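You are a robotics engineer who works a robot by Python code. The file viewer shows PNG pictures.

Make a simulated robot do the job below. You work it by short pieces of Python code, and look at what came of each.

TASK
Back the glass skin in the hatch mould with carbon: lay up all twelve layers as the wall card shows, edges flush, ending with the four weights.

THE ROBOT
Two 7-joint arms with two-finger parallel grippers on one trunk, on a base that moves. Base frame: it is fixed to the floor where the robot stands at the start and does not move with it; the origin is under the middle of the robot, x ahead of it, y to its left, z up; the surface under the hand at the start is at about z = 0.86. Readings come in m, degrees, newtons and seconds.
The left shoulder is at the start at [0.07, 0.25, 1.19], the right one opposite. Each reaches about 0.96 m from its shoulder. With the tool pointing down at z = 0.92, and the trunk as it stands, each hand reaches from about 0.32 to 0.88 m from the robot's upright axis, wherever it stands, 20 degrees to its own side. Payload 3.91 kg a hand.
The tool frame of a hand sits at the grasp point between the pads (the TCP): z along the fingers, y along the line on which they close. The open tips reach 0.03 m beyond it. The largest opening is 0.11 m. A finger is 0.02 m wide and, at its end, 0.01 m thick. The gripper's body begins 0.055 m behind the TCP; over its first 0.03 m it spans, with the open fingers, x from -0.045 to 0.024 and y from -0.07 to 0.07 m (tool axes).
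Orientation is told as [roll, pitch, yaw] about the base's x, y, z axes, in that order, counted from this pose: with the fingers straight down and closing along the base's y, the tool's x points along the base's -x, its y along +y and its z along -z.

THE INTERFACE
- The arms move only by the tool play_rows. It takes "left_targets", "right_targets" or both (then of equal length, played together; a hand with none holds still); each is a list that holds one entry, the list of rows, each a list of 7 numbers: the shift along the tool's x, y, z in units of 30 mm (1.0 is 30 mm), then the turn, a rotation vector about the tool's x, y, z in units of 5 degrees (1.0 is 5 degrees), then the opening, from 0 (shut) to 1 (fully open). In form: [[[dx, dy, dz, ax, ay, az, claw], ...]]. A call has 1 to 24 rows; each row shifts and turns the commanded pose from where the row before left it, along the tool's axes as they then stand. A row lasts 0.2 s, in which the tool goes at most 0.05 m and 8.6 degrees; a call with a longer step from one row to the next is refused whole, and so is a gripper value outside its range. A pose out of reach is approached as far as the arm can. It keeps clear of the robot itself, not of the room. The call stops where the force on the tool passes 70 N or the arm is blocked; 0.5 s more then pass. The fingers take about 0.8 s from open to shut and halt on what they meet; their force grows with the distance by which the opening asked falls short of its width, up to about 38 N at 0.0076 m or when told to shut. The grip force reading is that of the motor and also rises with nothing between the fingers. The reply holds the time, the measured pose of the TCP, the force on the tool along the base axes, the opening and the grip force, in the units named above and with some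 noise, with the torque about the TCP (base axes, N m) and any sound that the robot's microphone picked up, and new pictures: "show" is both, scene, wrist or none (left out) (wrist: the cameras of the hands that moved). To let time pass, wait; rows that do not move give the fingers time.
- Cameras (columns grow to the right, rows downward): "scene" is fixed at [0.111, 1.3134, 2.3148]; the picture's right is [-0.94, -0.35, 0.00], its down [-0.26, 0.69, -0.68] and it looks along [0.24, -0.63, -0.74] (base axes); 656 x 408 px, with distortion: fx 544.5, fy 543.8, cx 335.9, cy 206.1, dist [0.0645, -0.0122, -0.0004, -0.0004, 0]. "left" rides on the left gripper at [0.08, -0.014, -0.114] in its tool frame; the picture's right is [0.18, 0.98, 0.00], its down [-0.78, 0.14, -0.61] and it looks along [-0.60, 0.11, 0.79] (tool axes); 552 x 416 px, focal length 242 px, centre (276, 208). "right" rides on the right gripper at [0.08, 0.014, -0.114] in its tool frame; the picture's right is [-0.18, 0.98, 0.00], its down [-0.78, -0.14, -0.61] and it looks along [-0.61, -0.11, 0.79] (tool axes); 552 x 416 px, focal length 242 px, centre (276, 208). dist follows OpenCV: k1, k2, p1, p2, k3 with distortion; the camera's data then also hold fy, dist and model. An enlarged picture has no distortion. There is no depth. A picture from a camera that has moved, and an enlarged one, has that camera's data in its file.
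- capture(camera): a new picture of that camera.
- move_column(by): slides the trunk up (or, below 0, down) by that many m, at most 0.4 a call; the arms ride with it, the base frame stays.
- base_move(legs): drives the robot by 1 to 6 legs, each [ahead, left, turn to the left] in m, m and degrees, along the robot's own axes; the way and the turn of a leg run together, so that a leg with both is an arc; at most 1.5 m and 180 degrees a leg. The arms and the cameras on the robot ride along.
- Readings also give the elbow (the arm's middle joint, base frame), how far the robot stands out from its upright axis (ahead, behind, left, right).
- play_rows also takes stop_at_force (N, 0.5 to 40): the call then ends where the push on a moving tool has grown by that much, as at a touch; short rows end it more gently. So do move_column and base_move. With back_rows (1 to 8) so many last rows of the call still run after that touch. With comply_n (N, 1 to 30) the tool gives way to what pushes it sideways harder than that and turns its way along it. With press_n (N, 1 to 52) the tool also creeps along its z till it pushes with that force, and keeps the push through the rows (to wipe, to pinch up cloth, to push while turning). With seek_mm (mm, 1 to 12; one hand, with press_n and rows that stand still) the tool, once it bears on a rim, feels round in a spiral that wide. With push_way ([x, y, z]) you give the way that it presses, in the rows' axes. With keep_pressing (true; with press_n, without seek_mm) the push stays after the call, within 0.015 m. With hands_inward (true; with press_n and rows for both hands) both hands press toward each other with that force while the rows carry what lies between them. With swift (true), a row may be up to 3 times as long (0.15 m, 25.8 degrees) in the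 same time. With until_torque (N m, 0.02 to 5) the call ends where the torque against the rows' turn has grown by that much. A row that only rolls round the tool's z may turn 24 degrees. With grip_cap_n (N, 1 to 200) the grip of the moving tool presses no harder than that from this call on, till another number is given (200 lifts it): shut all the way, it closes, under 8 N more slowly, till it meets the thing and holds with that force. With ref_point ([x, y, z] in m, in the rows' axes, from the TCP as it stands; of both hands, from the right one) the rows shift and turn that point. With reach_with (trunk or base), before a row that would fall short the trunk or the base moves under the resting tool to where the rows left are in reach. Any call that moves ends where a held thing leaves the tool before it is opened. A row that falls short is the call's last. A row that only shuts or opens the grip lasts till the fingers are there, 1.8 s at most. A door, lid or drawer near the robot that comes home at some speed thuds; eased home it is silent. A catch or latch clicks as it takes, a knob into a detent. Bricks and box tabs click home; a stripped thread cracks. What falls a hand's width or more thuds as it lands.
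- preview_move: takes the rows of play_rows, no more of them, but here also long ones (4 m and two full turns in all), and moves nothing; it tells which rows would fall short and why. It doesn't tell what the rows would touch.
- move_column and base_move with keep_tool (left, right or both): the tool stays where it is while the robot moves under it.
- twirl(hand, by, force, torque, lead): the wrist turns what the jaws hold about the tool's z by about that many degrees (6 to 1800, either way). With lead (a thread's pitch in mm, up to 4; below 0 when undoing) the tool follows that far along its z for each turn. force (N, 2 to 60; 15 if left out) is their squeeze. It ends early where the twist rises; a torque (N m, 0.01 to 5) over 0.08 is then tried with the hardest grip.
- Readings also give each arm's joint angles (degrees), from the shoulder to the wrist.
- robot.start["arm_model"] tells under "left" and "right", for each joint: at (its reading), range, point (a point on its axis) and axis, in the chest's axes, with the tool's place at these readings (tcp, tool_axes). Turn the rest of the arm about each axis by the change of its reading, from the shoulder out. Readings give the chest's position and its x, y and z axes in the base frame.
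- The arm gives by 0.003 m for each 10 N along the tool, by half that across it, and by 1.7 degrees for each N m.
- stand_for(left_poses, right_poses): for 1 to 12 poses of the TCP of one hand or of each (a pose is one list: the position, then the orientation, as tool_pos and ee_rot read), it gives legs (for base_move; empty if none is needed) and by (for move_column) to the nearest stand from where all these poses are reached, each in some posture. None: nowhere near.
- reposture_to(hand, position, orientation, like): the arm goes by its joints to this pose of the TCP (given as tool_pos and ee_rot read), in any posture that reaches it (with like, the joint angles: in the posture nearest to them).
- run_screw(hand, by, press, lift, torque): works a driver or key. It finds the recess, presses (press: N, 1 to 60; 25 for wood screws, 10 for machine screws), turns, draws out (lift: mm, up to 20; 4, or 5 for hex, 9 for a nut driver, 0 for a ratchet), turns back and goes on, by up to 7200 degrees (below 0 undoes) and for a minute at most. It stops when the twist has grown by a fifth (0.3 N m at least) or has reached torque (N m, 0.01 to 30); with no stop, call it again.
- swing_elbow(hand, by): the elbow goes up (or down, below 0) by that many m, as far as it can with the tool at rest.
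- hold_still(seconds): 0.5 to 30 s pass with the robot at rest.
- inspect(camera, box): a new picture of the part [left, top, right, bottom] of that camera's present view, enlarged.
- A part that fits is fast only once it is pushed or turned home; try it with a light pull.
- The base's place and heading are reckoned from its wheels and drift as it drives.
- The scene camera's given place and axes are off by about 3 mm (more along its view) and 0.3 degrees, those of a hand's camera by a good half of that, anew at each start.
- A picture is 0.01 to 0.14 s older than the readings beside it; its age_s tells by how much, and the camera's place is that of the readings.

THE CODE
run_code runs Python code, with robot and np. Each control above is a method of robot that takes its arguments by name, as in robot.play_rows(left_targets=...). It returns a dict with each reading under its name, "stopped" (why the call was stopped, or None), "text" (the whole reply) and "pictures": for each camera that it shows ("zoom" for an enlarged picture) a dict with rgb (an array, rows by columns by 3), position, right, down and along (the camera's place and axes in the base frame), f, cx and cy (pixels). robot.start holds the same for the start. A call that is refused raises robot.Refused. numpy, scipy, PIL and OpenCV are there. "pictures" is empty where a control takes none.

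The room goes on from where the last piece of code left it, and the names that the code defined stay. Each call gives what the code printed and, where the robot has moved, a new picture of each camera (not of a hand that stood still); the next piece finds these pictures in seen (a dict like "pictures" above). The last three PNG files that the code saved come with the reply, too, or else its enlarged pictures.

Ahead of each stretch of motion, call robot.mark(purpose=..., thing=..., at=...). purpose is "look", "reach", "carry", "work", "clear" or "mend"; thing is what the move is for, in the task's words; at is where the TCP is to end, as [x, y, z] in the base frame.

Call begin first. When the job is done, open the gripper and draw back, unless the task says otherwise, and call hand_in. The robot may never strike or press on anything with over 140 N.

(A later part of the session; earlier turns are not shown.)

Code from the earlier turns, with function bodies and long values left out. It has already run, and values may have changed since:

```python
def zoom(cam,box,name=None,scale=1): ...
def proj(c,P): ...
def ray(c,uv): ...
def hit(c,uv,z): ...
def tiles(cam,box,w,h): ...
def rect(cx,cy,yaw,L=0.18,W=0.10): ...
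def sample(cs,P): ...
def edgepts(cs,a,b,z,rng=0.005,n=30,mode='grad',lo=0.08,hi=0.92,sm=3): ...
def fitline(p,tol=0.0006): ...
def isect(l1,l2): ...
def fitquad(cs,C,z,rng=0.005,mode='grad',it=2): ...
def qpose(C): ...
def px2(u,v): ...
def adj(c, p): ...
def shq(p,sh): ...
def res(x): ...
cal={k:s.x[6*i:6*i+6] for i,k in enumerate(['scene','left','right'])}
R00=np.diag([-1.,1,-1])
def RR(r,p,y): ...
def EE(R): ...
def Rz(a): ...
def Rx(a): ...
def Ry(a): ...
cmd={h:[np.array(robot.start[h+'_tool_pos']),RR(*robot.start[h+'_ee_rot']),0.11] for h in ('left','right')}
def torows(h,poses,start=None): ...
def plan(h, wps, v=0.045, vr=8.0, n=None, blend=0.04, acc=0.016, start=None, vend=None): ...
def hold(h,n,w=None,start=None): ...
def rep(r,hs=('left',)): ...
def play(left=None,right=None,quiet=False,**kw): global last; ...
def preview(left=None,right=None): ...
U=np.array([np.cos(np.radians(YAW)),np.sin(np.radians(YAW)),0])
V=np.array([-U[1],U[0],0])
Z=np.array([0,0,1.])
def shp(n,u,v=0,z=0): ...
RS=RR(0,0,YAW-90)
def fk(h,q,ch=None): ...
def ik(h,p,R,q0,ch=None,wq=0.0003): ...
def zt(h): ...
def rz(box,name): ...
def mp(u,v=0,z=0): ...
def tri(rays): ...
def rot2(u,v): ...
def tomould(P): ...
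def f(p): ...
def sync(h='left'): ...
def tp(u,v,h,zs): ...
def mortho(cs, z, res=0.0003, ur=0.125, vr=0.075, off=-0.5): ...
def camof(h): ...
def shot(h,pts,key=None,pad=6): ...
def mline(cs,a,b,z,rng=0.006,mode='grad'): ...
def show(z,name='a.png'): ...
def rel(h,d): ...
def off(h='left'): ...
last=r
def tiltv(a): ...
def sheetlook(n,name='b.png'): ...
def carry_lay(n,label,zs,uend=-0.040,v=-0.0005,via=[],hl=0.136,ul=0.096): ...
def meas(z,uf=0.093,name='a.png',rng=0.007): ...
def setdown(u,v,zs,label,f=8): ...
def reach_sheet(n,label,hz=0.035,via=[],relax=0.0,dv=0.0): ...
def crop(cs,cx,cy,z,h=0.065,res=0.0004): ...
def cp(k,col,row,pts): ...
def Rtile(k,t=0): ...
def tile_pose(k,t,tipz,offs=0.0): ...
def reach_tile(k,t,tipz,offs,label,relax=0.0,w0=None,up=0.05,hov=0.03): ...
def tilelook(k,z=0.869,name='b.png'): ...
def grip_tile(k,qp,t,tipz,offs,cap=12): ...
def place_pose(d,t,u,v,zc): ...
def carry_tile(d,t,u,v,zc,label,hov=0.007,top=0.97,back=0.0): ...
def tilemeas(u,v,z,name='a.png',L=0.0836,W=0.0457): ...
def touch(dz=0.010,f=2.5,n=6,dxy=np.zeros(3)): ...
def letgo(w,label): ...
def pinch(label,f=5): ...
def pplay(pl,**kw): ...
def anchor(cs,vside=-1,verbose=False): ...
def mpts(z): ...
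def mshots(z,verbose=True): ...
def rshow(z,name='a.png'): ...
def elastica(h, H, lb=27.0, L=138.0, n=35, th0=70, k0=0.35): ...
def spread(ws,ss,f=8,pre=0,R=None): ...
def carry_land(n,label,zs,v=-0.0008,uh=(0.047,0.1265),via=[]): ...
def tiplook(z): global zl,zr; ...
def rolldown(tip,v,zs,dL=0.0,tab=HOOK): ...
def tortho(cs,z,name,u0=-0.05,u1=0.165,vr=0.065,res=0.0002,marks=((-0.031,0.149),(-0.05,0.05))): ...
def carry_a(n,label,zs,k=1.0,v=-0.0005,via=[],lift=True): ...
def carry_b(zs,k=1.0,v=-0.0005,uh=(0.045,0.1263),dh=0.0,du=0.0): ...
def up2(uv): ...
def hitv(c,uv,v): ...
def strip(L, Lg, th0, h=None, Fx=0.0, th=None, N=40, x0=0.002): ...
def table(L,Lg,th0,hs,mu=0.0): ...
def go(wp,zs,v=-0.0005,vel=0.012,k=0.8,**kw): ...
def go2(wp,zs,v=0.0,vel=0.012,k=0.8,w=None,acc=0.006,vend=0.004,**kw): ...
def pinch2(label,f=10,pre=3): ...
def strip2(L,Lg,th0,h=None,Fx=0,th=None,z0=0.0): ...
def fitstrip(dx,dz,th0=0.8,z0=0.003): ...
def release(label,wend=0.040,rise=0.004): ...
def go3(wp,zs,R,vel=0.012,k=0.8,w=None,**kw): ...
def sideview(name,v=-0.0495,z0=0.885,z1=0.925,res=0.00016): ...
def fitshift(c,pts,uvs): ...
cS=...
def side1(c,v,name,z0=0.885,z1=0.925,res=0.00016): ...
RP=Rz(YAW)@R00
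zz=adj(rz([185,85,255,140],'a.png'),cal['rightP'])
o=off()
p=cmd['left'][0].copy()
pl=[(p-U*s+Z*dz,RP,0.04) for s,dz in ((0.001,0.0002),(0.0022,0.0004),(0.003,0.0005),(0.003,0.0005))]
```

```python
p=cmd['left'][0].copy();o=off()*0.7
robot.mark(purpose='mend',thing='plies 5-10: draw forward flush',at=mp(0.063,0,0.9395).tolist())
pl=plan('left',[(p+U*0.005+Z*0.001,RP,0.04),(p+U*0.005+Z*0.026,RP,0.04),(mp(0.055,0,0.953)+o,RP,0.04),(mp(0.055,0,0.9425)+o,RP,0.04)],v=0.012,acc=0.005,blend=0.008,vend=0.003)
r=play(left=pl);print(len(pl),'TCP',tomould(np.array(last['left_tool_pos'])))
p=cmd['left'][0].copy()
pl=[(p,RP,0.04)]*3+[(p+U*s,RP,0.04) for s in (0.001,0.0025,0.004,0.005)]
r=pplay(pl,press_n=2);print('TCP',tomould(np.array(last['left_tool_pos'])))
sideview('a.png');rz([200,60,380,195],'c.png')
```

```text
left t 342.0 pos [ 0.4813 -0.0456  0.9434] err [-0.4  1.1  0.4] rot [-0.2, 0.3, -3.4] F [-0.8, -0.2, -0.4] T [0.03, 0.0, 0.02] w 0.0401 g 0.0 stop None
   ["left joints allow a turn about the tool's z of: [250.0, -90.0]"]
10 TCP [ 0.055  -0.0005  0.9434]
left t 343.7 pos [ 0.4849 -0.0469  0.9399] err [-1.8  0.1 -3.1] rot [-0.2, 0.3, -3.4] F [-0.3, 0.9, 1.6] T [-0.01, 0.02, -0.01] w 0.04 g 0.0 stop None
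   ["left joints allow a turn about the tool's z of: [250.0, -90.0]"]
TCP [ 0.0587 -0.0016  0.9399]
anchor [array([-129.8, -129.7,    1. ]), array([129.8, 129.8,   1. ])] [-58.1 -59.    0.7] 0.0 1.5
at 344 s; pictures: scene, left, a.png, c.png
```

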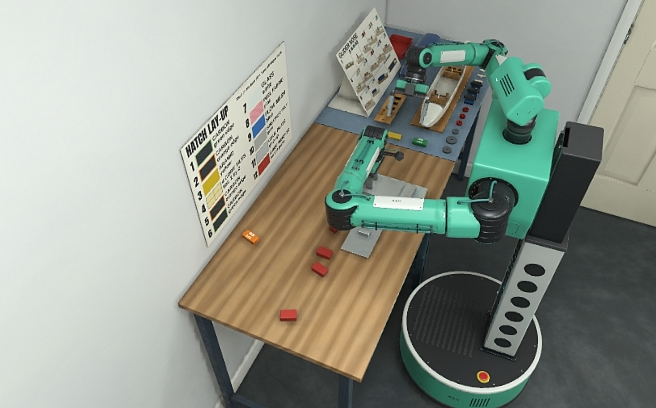

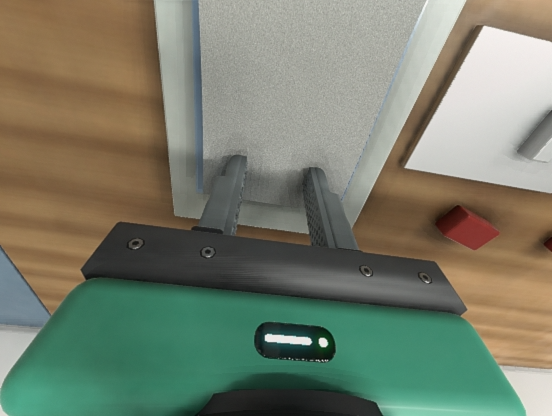

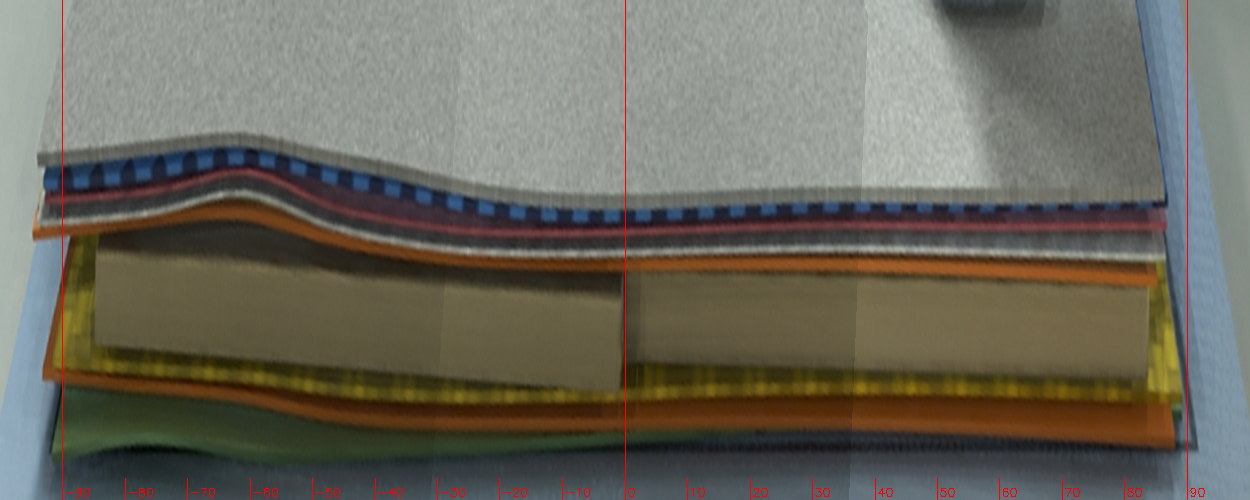

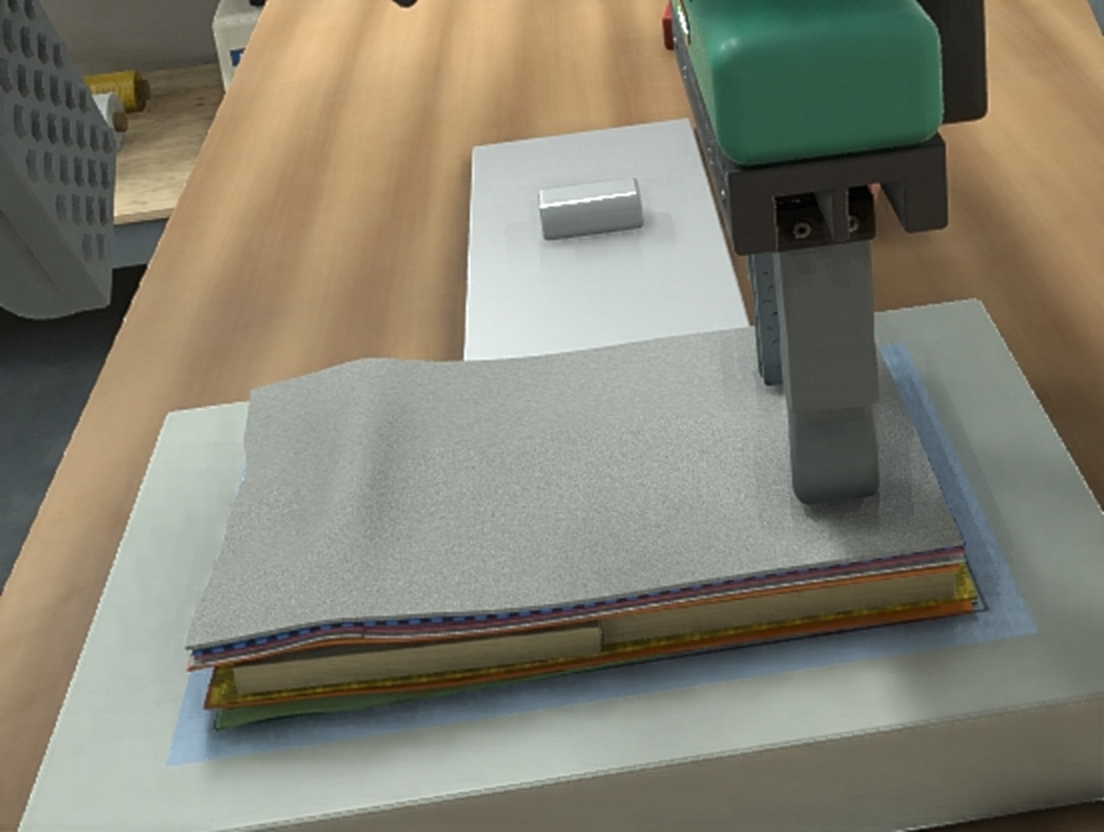

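```python
p=cmd['left'][0].copy()
pl=[(p+U*s+V*s*0.25,RP,0.04) for s in (0.0012,0.0026,0.0036,0.0038)]
r=pplay(pl,press_n=2);print('TCP',tomould(np.array(last['left_tool_pos'])))
sideview('a.png');rshow(0.9105,'b.png')
# plate and weights from the scene camera and the left camera
zp=zoom('scene',[335,205,395,265],'c.png',2)
```

```text
left t 344.8 pos [ 0.49   -0.0457  0.94  ] err [-0.6  0.6  0.6] rot [-0.2, 0.3, -3.4] F [-0.2, 0.0, 1.8] T [0.0, 0.01, 0.03] w 0.0401 g 0.0 stop None
   ["left joints allow a turn about the tool's z of: [250.0, -90.0]"]
TCP [ 0.0637 -0.0001  0.94  ]
anchor [array([-129.8, -129.8,    1. ]), array([129.8, 129.8,   1. ])] [-58.8 -58.6   0.8] 0.0 1.3
anchor [array([-129.8, -129.8,    1. ]), array([129.8, 129.8,   1. ])] [-58.8 -58.5   0.7] 0.0 1.4
at 345 s; pictures: scene, left, a.png, b.png, c.png
```

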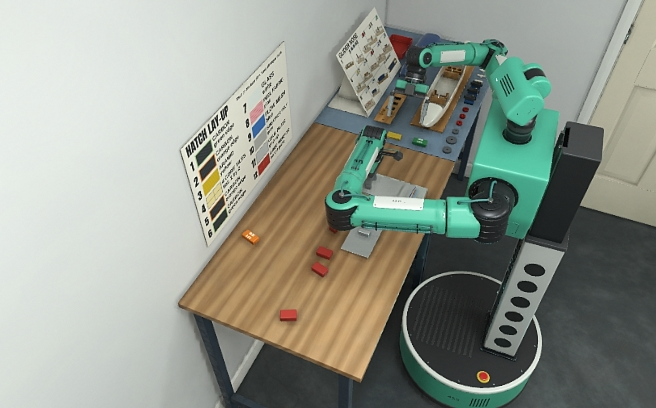

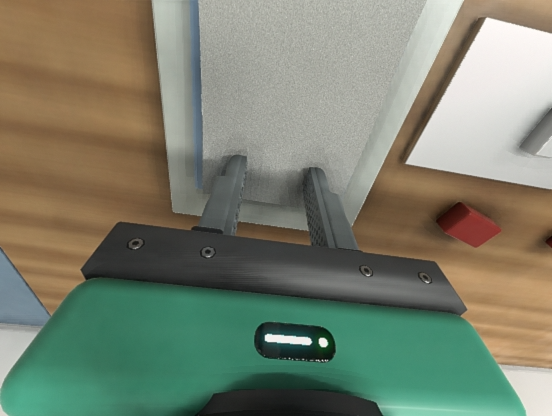

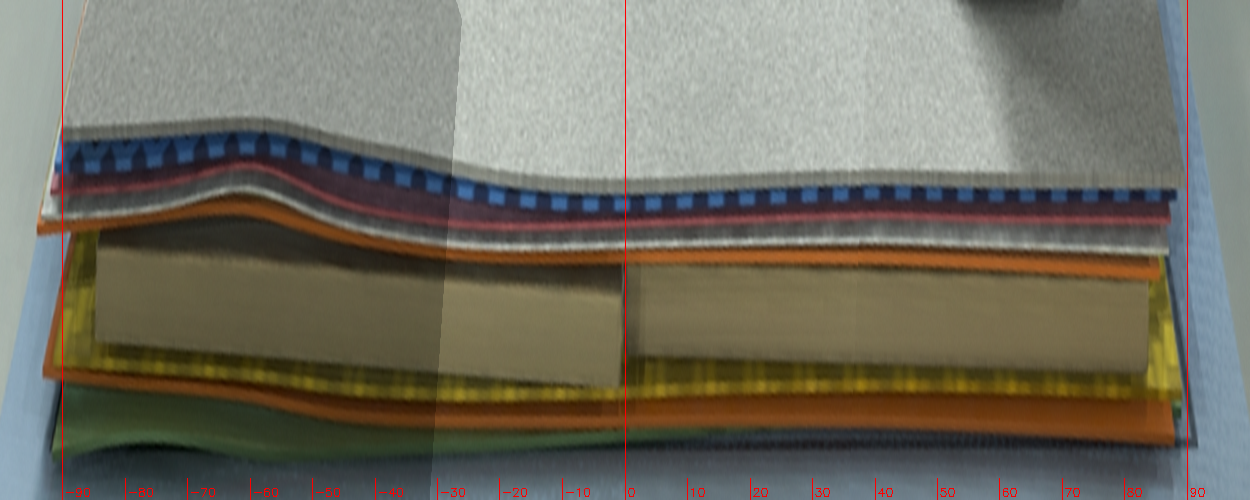

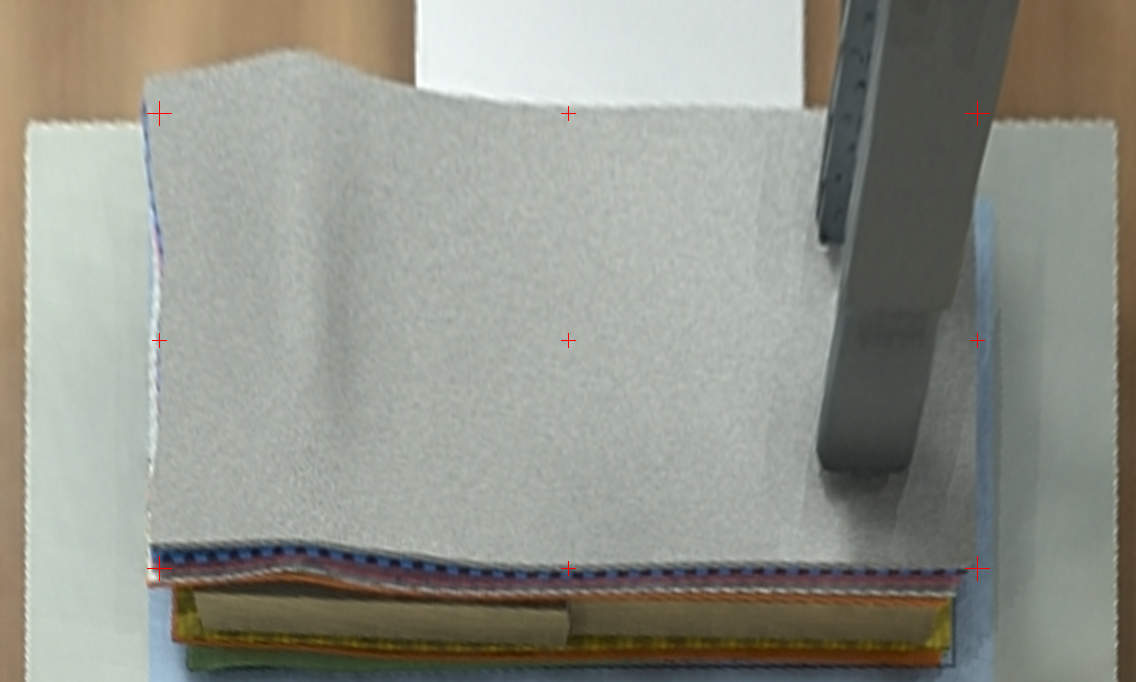

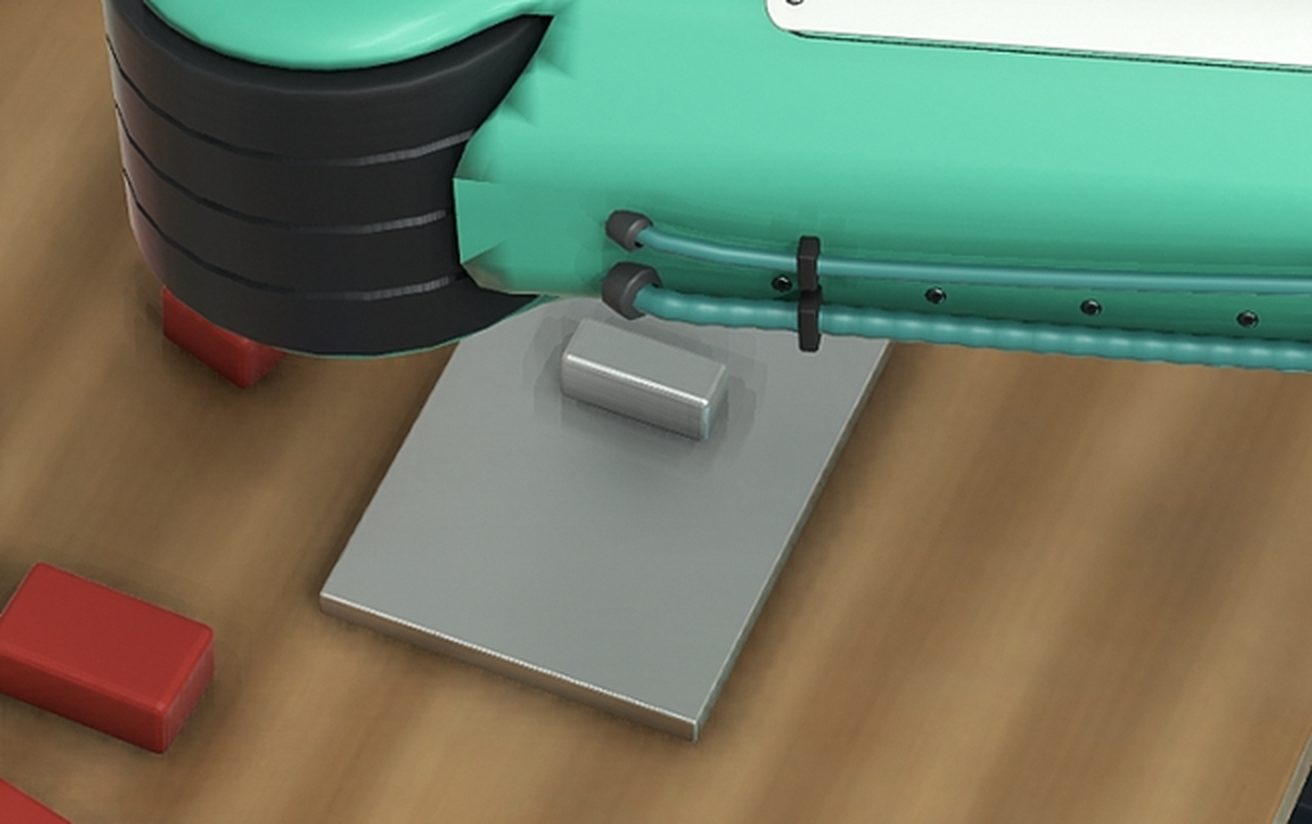

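```python
p=cmd['left'][0].copy()
pl=[(p,RP,0.04)]*3+[(p+U*s,RP,0.04) for s in (0.0008,0.0016,0.0022,0.0025)]
r=pplay(pl,press_n=4.5);print('TCP',tomould(np.array(last['left_tool_pos'])))
sideview('a.png');rshow(0.9105,'b.png');rz([185,85,255,140],'c.png')
```

```text
left t 346.4 pos [ 0.4914 -0.0453  0.9382] err [-1.7  1.1 -1.3] rot [-0.3, 0.3, -3.4] F [-2.0, 0.6, 5.9] T [0.01, 0.04, 0.02] w 0.04 g 0.1 stop None
   ["left joints allow a turn about the tool's z of: [250.0, -90.0]"]
TCP [0.0651 0.0004 0.9382]
anchor [array([-129.8, -129.8,    1. ]), array([129.8, 129.7,   1. ])] [-58.6 -58.6   0.8] -0.0 1.4
anchor [array([-129.8, -129.8,    1. ]), array([129.7, 129.7,   1. ])] [-58.5 -58.7   0.8] -0.1 1.4
at 346 s; pictures: scene, a.png, b.png, c.png
```

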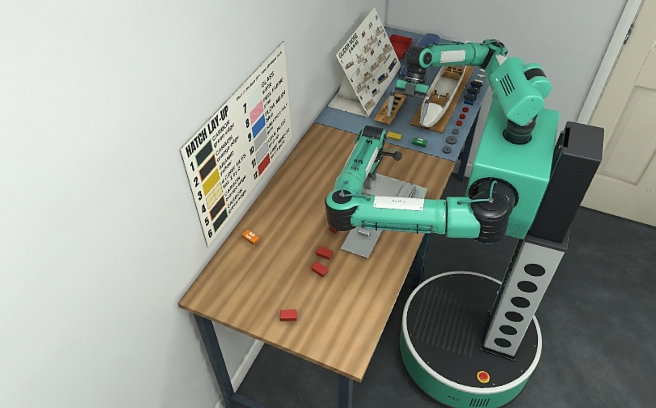

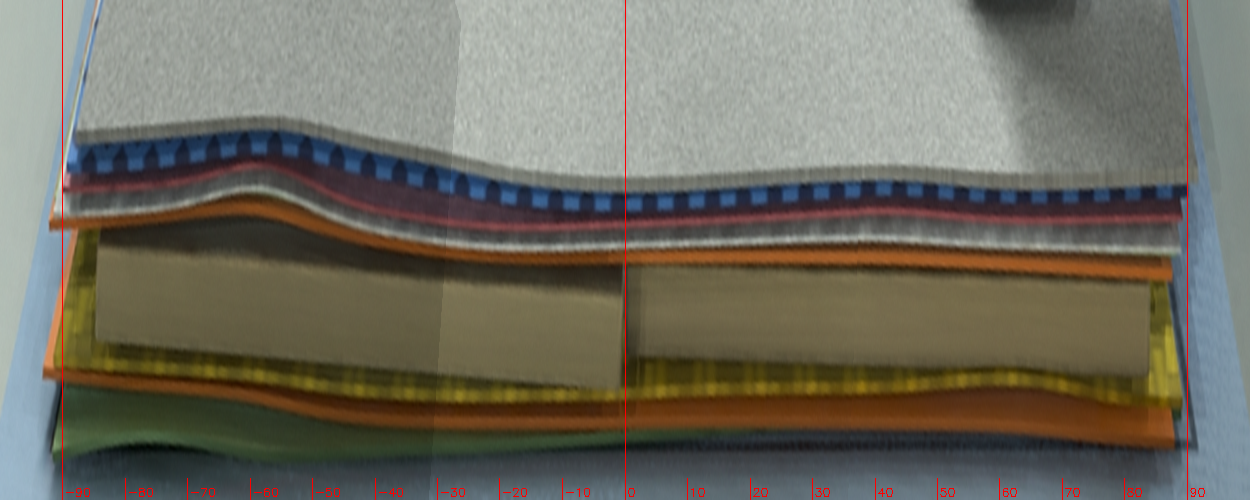

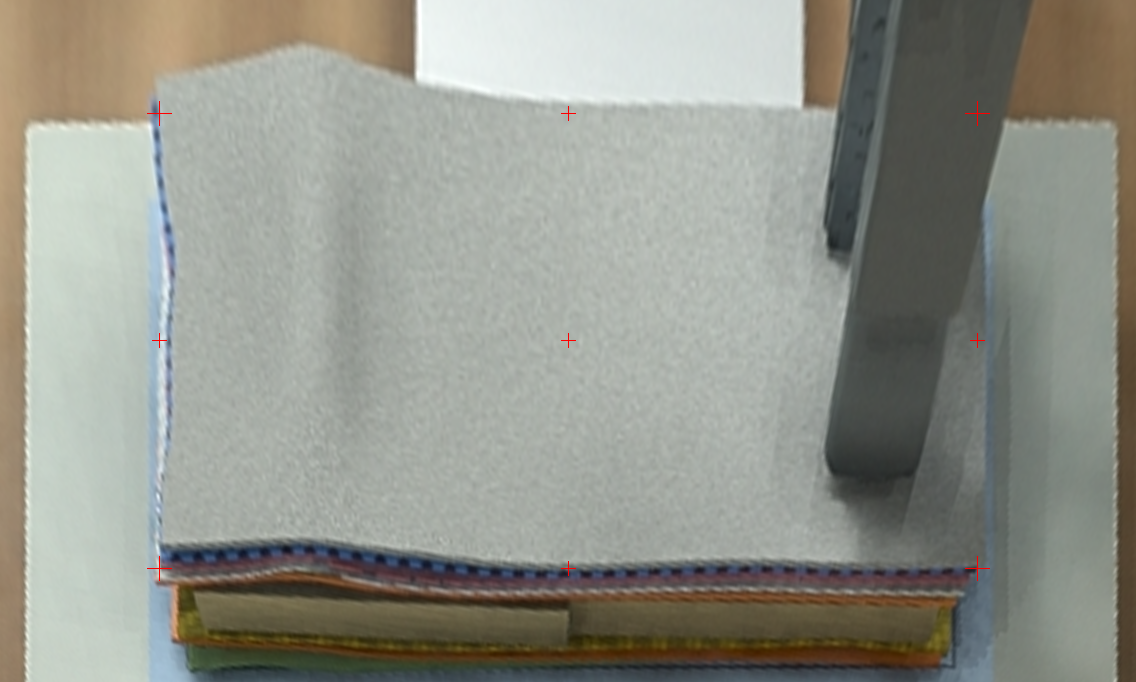

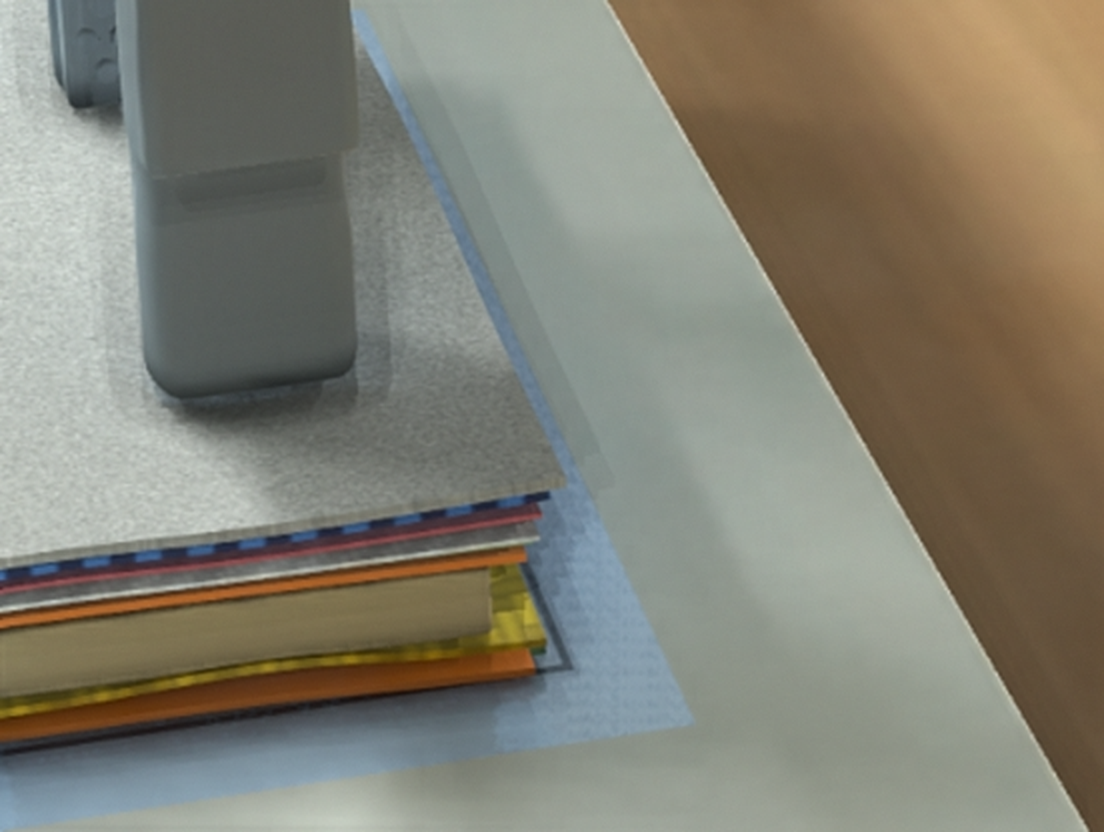

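```python
cP=adj(zp,cal['scene']);cP['position']=cS['position']
r_=anchor(shot('right',mpts(0.90),'rightP'),-1,True)
zq=adj(rz([245,150,320,200],'a.png'),cal['rightP']);zq['position']=r_[0]['position']
for uv in [(321,611),(697,741)]: print('bottom',hit(cP,np.array(uv)/2,0.861))
zl2=adj(zoom('left',[390,10,552,200],'b.png',2),cal['left'])
```

```text
anchor [array([-129.8, -129.8,    1. ]), array([129.8, 129.7,   1. ])] [-58.6 -58.6   0.8] -0.0 1.4
bottom [0.5023 0.2449 0.861 ]
bottom [0.4024 0.2505 0.861 ]
at 346 s; pictures: a.png, b.png
```

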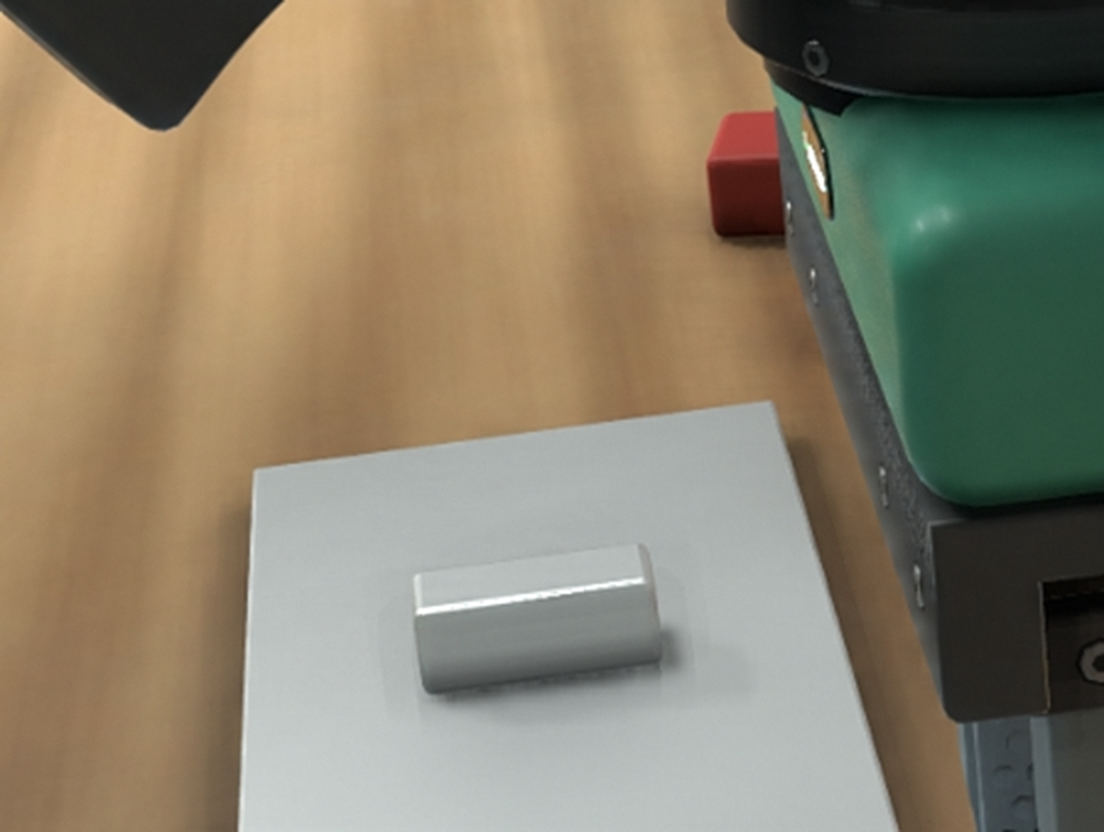

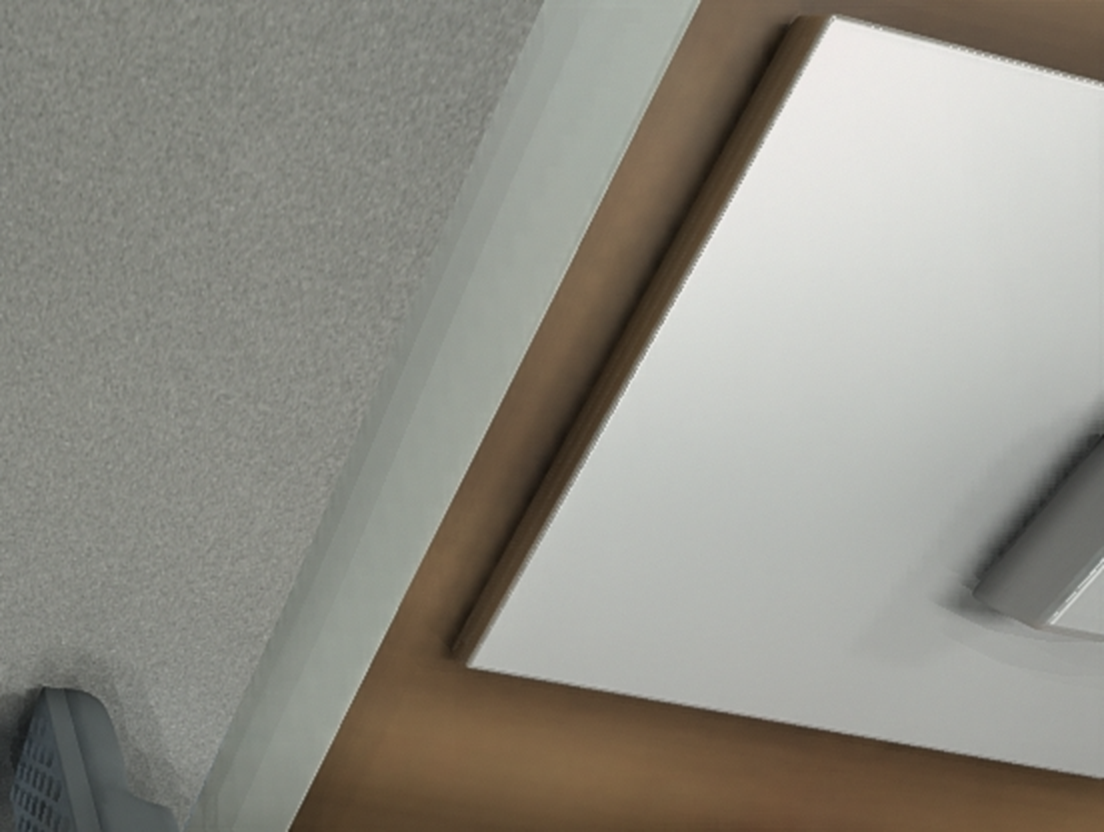

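```python
h2=lambda uv:np.array(uv)/2
A,e=tri([(cP,h2((322,594))),(zq,up2((773,402)))]);print('top +x+y',A,e)
B_,e=tri([(cP,h2((697,721))),(zq,up2((255,469)))]);print('top -x+y',B_,e)
for z in (0.866,0.867):
    print(z,hit(zl2,h2((832,15)),z),hit(zl2,h2((466,665)),z),hit(cP,h2((322,594)),z),hit(cP,h2((697,721)),z))
print('bottom -y',hit(zl2,h2((795,18)),0.861),hit(zl2,h2((452,652)),0.861))
# grip top corners
for a,b in [((567,355),(645,544)),((708,403),(415,574)),((726,366),(416,612)),((587,319),(648,578))]:
    print('grip',tri([(cP,h2(a)),(zq,up2(b))]))
```

```text
top +x+y [0.5024 0.2446 0.8675] [np.float64(0.2), np.float64(0.2)]
top -x+y [0.4031 0.25   0.8681] [np.float64(0.1), np.float64(0.1)]
0.866 [0.3913 0.0731 0.866 ] [0.4916 0.0666 0.866 ] [0.5026 0.2435 0.866 ] [0.4033 0.2484 0.866 ]
0.867 [0.3914 0.0724 0.867 ] [0.4912 0.066  0.867 ] [0.5024 0.2443 0.867 ] [0.4031 0.2492 0.867 ]
bottom -y [0.3917 0.0715 0.861 ] [0.4914 0.0658 0.861 ]
grip (array([0.4669, 0.1633, 0.8837]), [np.float64(0.4), np.float64(0.4)])
grip (array([0.4285, 0.1659, 0.8837]), [np.float64(0.1), np.float64(0.1)])
grip (array([0.4278, 0.1528, 0.8836]), [np.float64(0.1), np.float64(0.1)])
grip (array([0.4658, 0.1506, 0.884 ]), [np.float64(0.2), np.float64(0.2)])
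at 346 s; pictures: none, as the robot has not moved
```

```python
PC=np.array([0.4471,0.1582]);RG=Rz(-3.5)@R00
pg=np.r_[PC,0.8995]
robot.mark(purpose='reach',thing='caul plate, layer 11',at=pg.tolist())
p=cmd['left'][0].copy()
first=[(p-U*0.0012+Z*0.003,RP,0.04)]
p=first[0][0];ob=np.array([-0.0005,-0.0012,0])
pl=first+plan('left',[(np.r_[p[:2],0.975],RP,0.04),(np.r_[PC,0.97]+ob,RG,0.036),(pg+ob,RG,0.032)],v=0.036,acc=0.012,blend=0.025,vend=0.006,start=first[0])
r=play(left=pl);print(len(pl))
cs=shot('left',[np.r_[PC,0.867]+np.array([a,b,0]) for a in (-0.06,0.06) for b in (-0.1,0.1)])
tortho(cs,0.867,'a.png',u0=-0.07,u1=0.07,vr=0.105,res=0.00025,marks=((-0.05,0.05),(-0.09,0.09)))
rz([200,60,380,195],'b.png')
zs_=zoom('scene',[350,165,428,215],'c.png',2)
```

```text
left t 350.6 pos [0.4478 0.1587 0.9008] err [1.2 1.7 1.3] rot [-0.2, 0.4, -3.9] F [-0.3, 0.1, -0.2] T [-0.01, -0.01, -0.03] w 0.0319 g 0.0 stop None
   ["left joints allow a turn about the tool's z of: [250.0, -100.0]"]
15
at 351 s; pictures: scene, left, a.png, b.png, c.png
```

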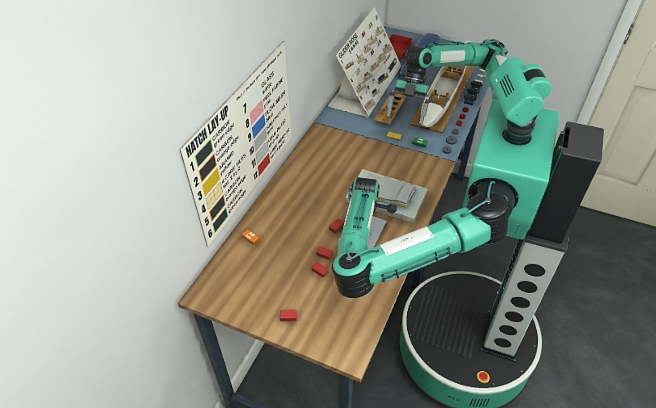

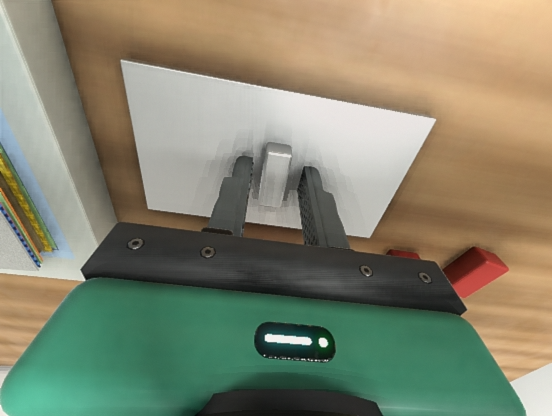

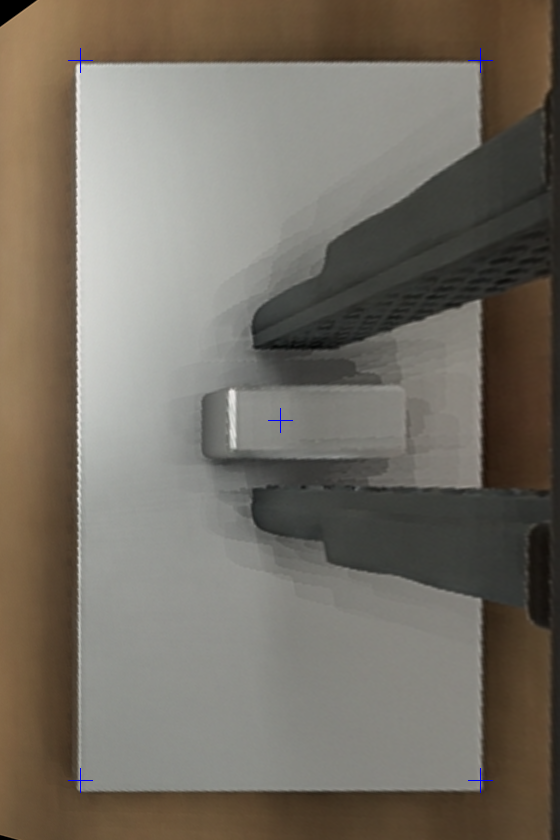

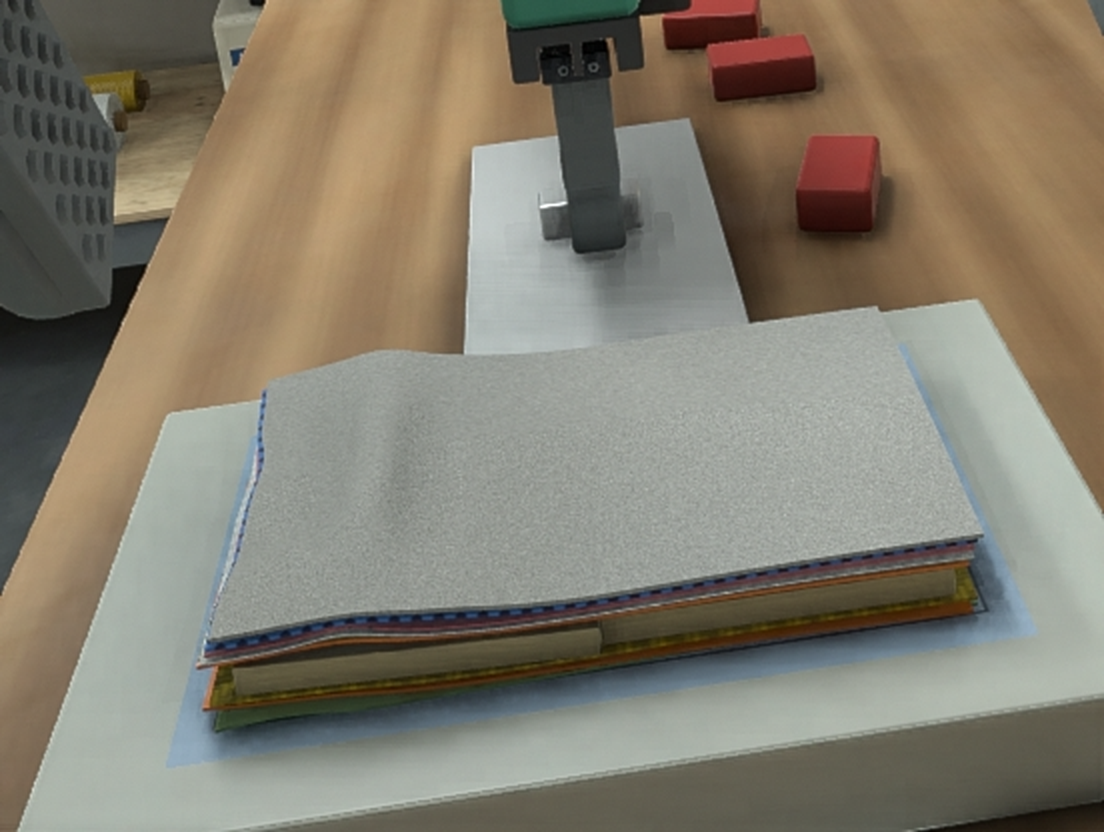

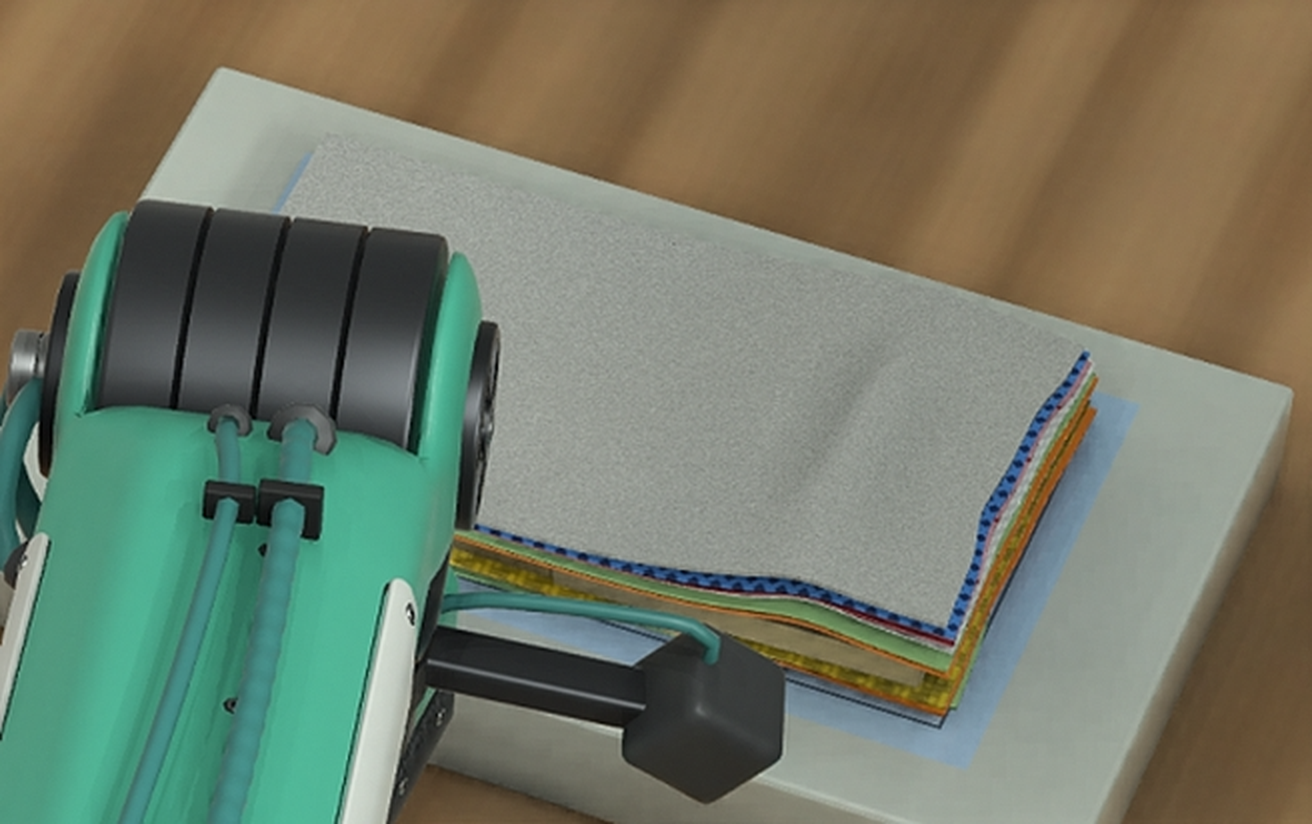

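```python
p=cmd['left'][0].copy()-V*0.0012-Z*0.001
r=play(left=[(p,RG,0.022),(p,RG,0.0)],grip_cap_n=200)
pgm=np.array(r['left_tool_pos']);print('grasp',pgm,r['left_ee_rot'])
if 0.009<r['left_width']<0.017:
    DZP=pgm[2]-0.861
    robot.mark(purpose='carry',thing='caul plate, layer 11',at=mp(0,0,0.910+DZP).tolist())
    ob=np.array([0,-0.001,0])
    pl=plan('left',[(np.r_[p[:2],0.992],RG,0),(mp(0,0,0.992)+ob,RS,0),(mp(0,0,0.929+DZP)+ob,RS,0)],v=0.03,vr=7.5,acc=0.009,blend=0.025,vend=0.006)
    print(len(pl));r=play(left=pl);print('TCP',tomould(np.array(last['left_tool_pos'])))
    zt=last['left_tool_pos'][2]-DZP+0.006
    l,r_=show(zt,'b.png')
    for cs in (l,r_):
        print('far',mline(cs,(0.09,-0.04),(0.09,0.04),zt,0.005),'near',mline(cs,(-0.09,-0.04),(-0.09,0.04),zt,0.005),'left',mline(cs,(-0.08,0.05),(0.08,0.05),zt,0.004),'right',mline(cs,(-0.08,-0.05),(0.08,-0.05),zt,0.004))
    rz([200,50,380,195],'a.png')
```

```text
left t 351.2 pos [0.4468 0.1573 0.8997] err [0.3 1.5 1.2] rot [0.0, 0.0, -3.9] F [0.0, 0.7, 3.7] T [-0.03, -0.02, 0.03] w 0.0157 g 38.4 stop None
   ["left joints allow a turn about the tool's z of: [250.0, -100.0]"]
grasp [0.4468 0.1573 0.8997] [0.0, 0.0, -3.9]
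20
left t 355.8 pos [ 0.4258 -0.0418  0.9667] err [-0.6  1.  -1. ] rot [-0.3, 0.1, -93.6] F [-0.4, 0.2, -4.4] T [0.0, -0.03, 0.04] w 0.0157 g 37.9 stop None
   ["left joints allow a turn about the tool's z of: [170.0, -170.0]"]
TCP [-0.0006 -0.      0.9667]
anchor [array([-130.8, -130.8,    1. ]), array([127.8, 128. ,   1. ])] [59.9 59.9  0.9] -1.5 -0.1
anchor [array([-129.9, -129.8,    1. ]), array([129.7, 129.8,   1. ])] [-58.3 -58.9   0.7] -0.1 1.4
far [93.2 93.1  1. ] near [-89.4 -89.6   0.9] left [50.9 51.7  0.8] right [-52.  -51.    0.7]
far [92.6 92.6  1. ] near [-89.5 -90.    1. ] left [53.2 52.8  0.7] right [-46.6 -46.6   1. ]
at 356 s; pictures: scene, left, b.png, a.png
```

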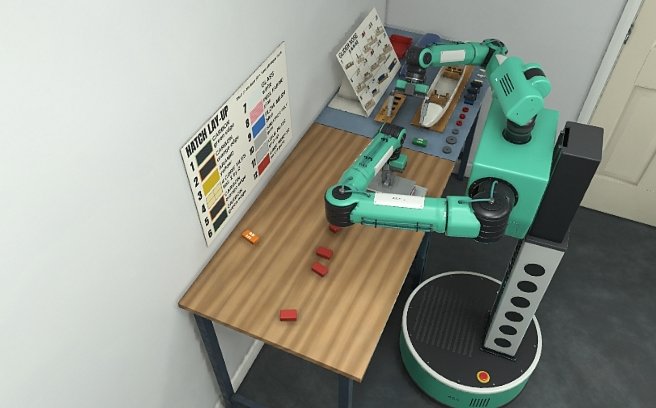

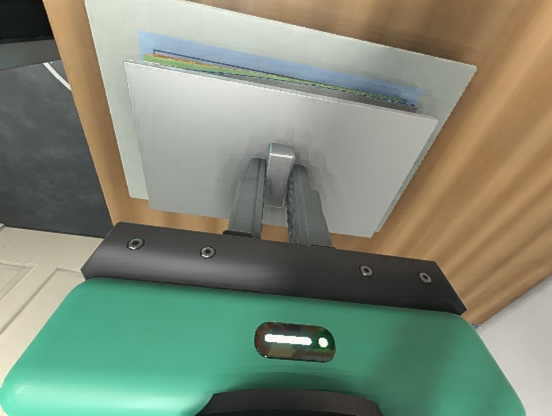

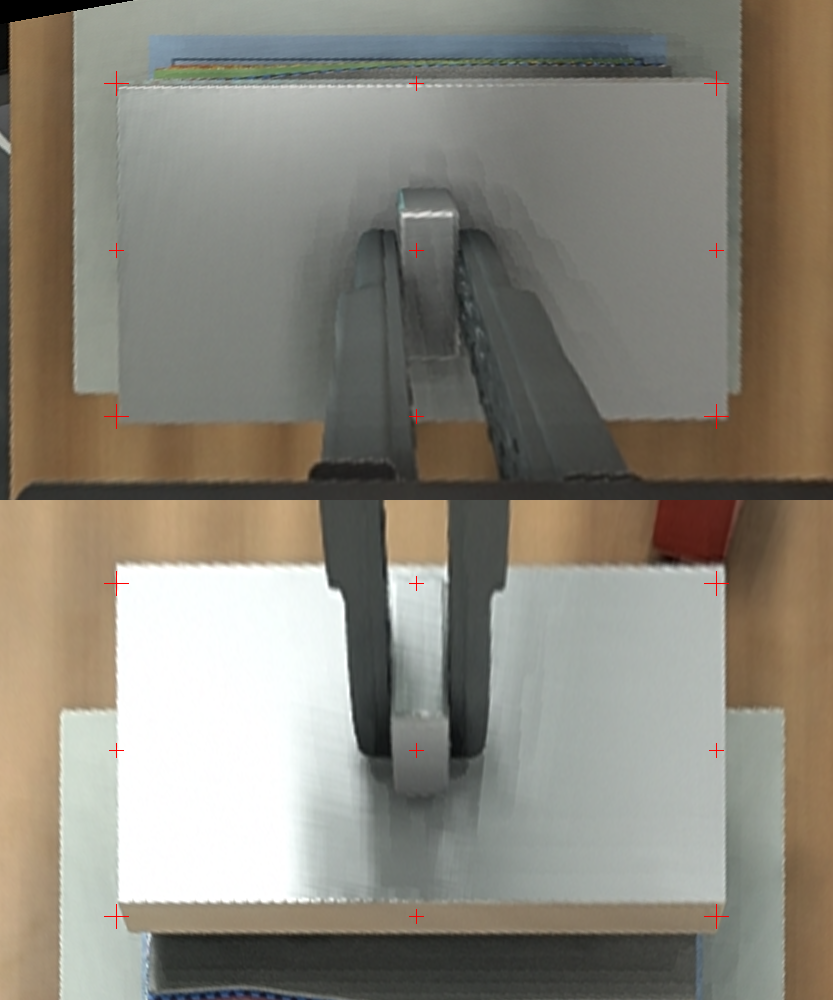

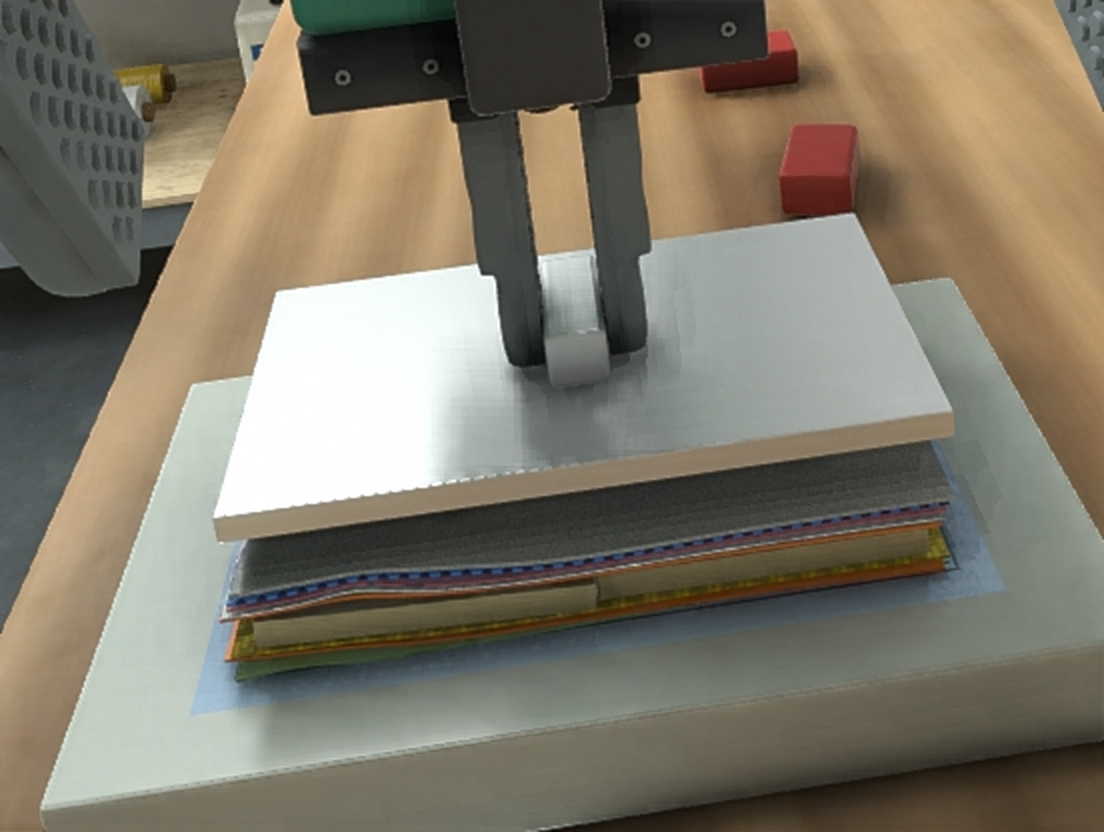

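```python
p=cmd['left'][0].copy();zm=last['left_tool_pos'][2];dz=zm-(0.9095+DZP);print(dz)
q=p-U*0.0013-V*0.0003
pl=plan('left',[(q-Z*0.004,RS,0),(q-Z*dz,RS,0)],v=0.004,acc=0.002,blend=0.002,vend=0.0008)
r=play(left=pl);print(len(pl),'TCP',tomould(np.array(last['left_tool_pos'])),'bottom',last['left_tool_pos'][2]-DZP)
zt=last['left_tool_pos'][2]-DZP+0.0085
l,r_=show(zt,'b.png');sideview('a.png')
for cs in (l,r_):
    print('far',mline(cs,(0.09,-0.04),(0.09,0.04),zt,0.004),'near',mline(cs,(-0.09,-0.04),(-0.09,0.04),zt,0.004),'left',mline(cs,(-0.08,0.05),(0.08,0.05),zt,0.003),'right',mline(cs,(-0.08,-0.05),(0.08,-0.05),zt,0.003))
```

```text
0.01849999999999996
left t 357.5 pos [ 0.4247 -0.0421  0.9516] err [-0.4  0.9  2.4] rot [-0.3, 0.0, -93.5] F [-0.2, -0.5, -2.5] T [-0.01, 0.11, 0.0] w 0.0157 g 38.2 stop None
   ["left joints allow a turn about the tool's z of: [170.0, -170.0]"]
8 TCP [-0.0017 -0.0004  0.9516] bottom 0.9128999999999999
anchor [array([-129.6, -129.8,    1. ]), array([128.4, 128.6,   1. ])] [59.2 59.4  1. ] -0.6 -0.7
anchor [array([-129.9, -129.8,    1. ]), array([129.5, 129.6,   1. ])] [-58.9 -58.9   0.7] -0.2 1.1
anchor [array([-129.9, -129.8,    1. ]), array([129.5, 129.6,   1. ])] [-59.  -58.7   0.9] -0.2 1.1
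far [87.9 87.7  1. ] near [-88.3 -88.7   0.8] left [50.7 52.1  0.8] right [-50.6 -50.9   0.7]
far [89.3 89.   1. ] near [-88.9 -89.3   1. ] left [47.8 47.7  0.9] right [-51.4 -52.    0.9]
at 358 s; pictures: scene, left, b.png, a.png
```

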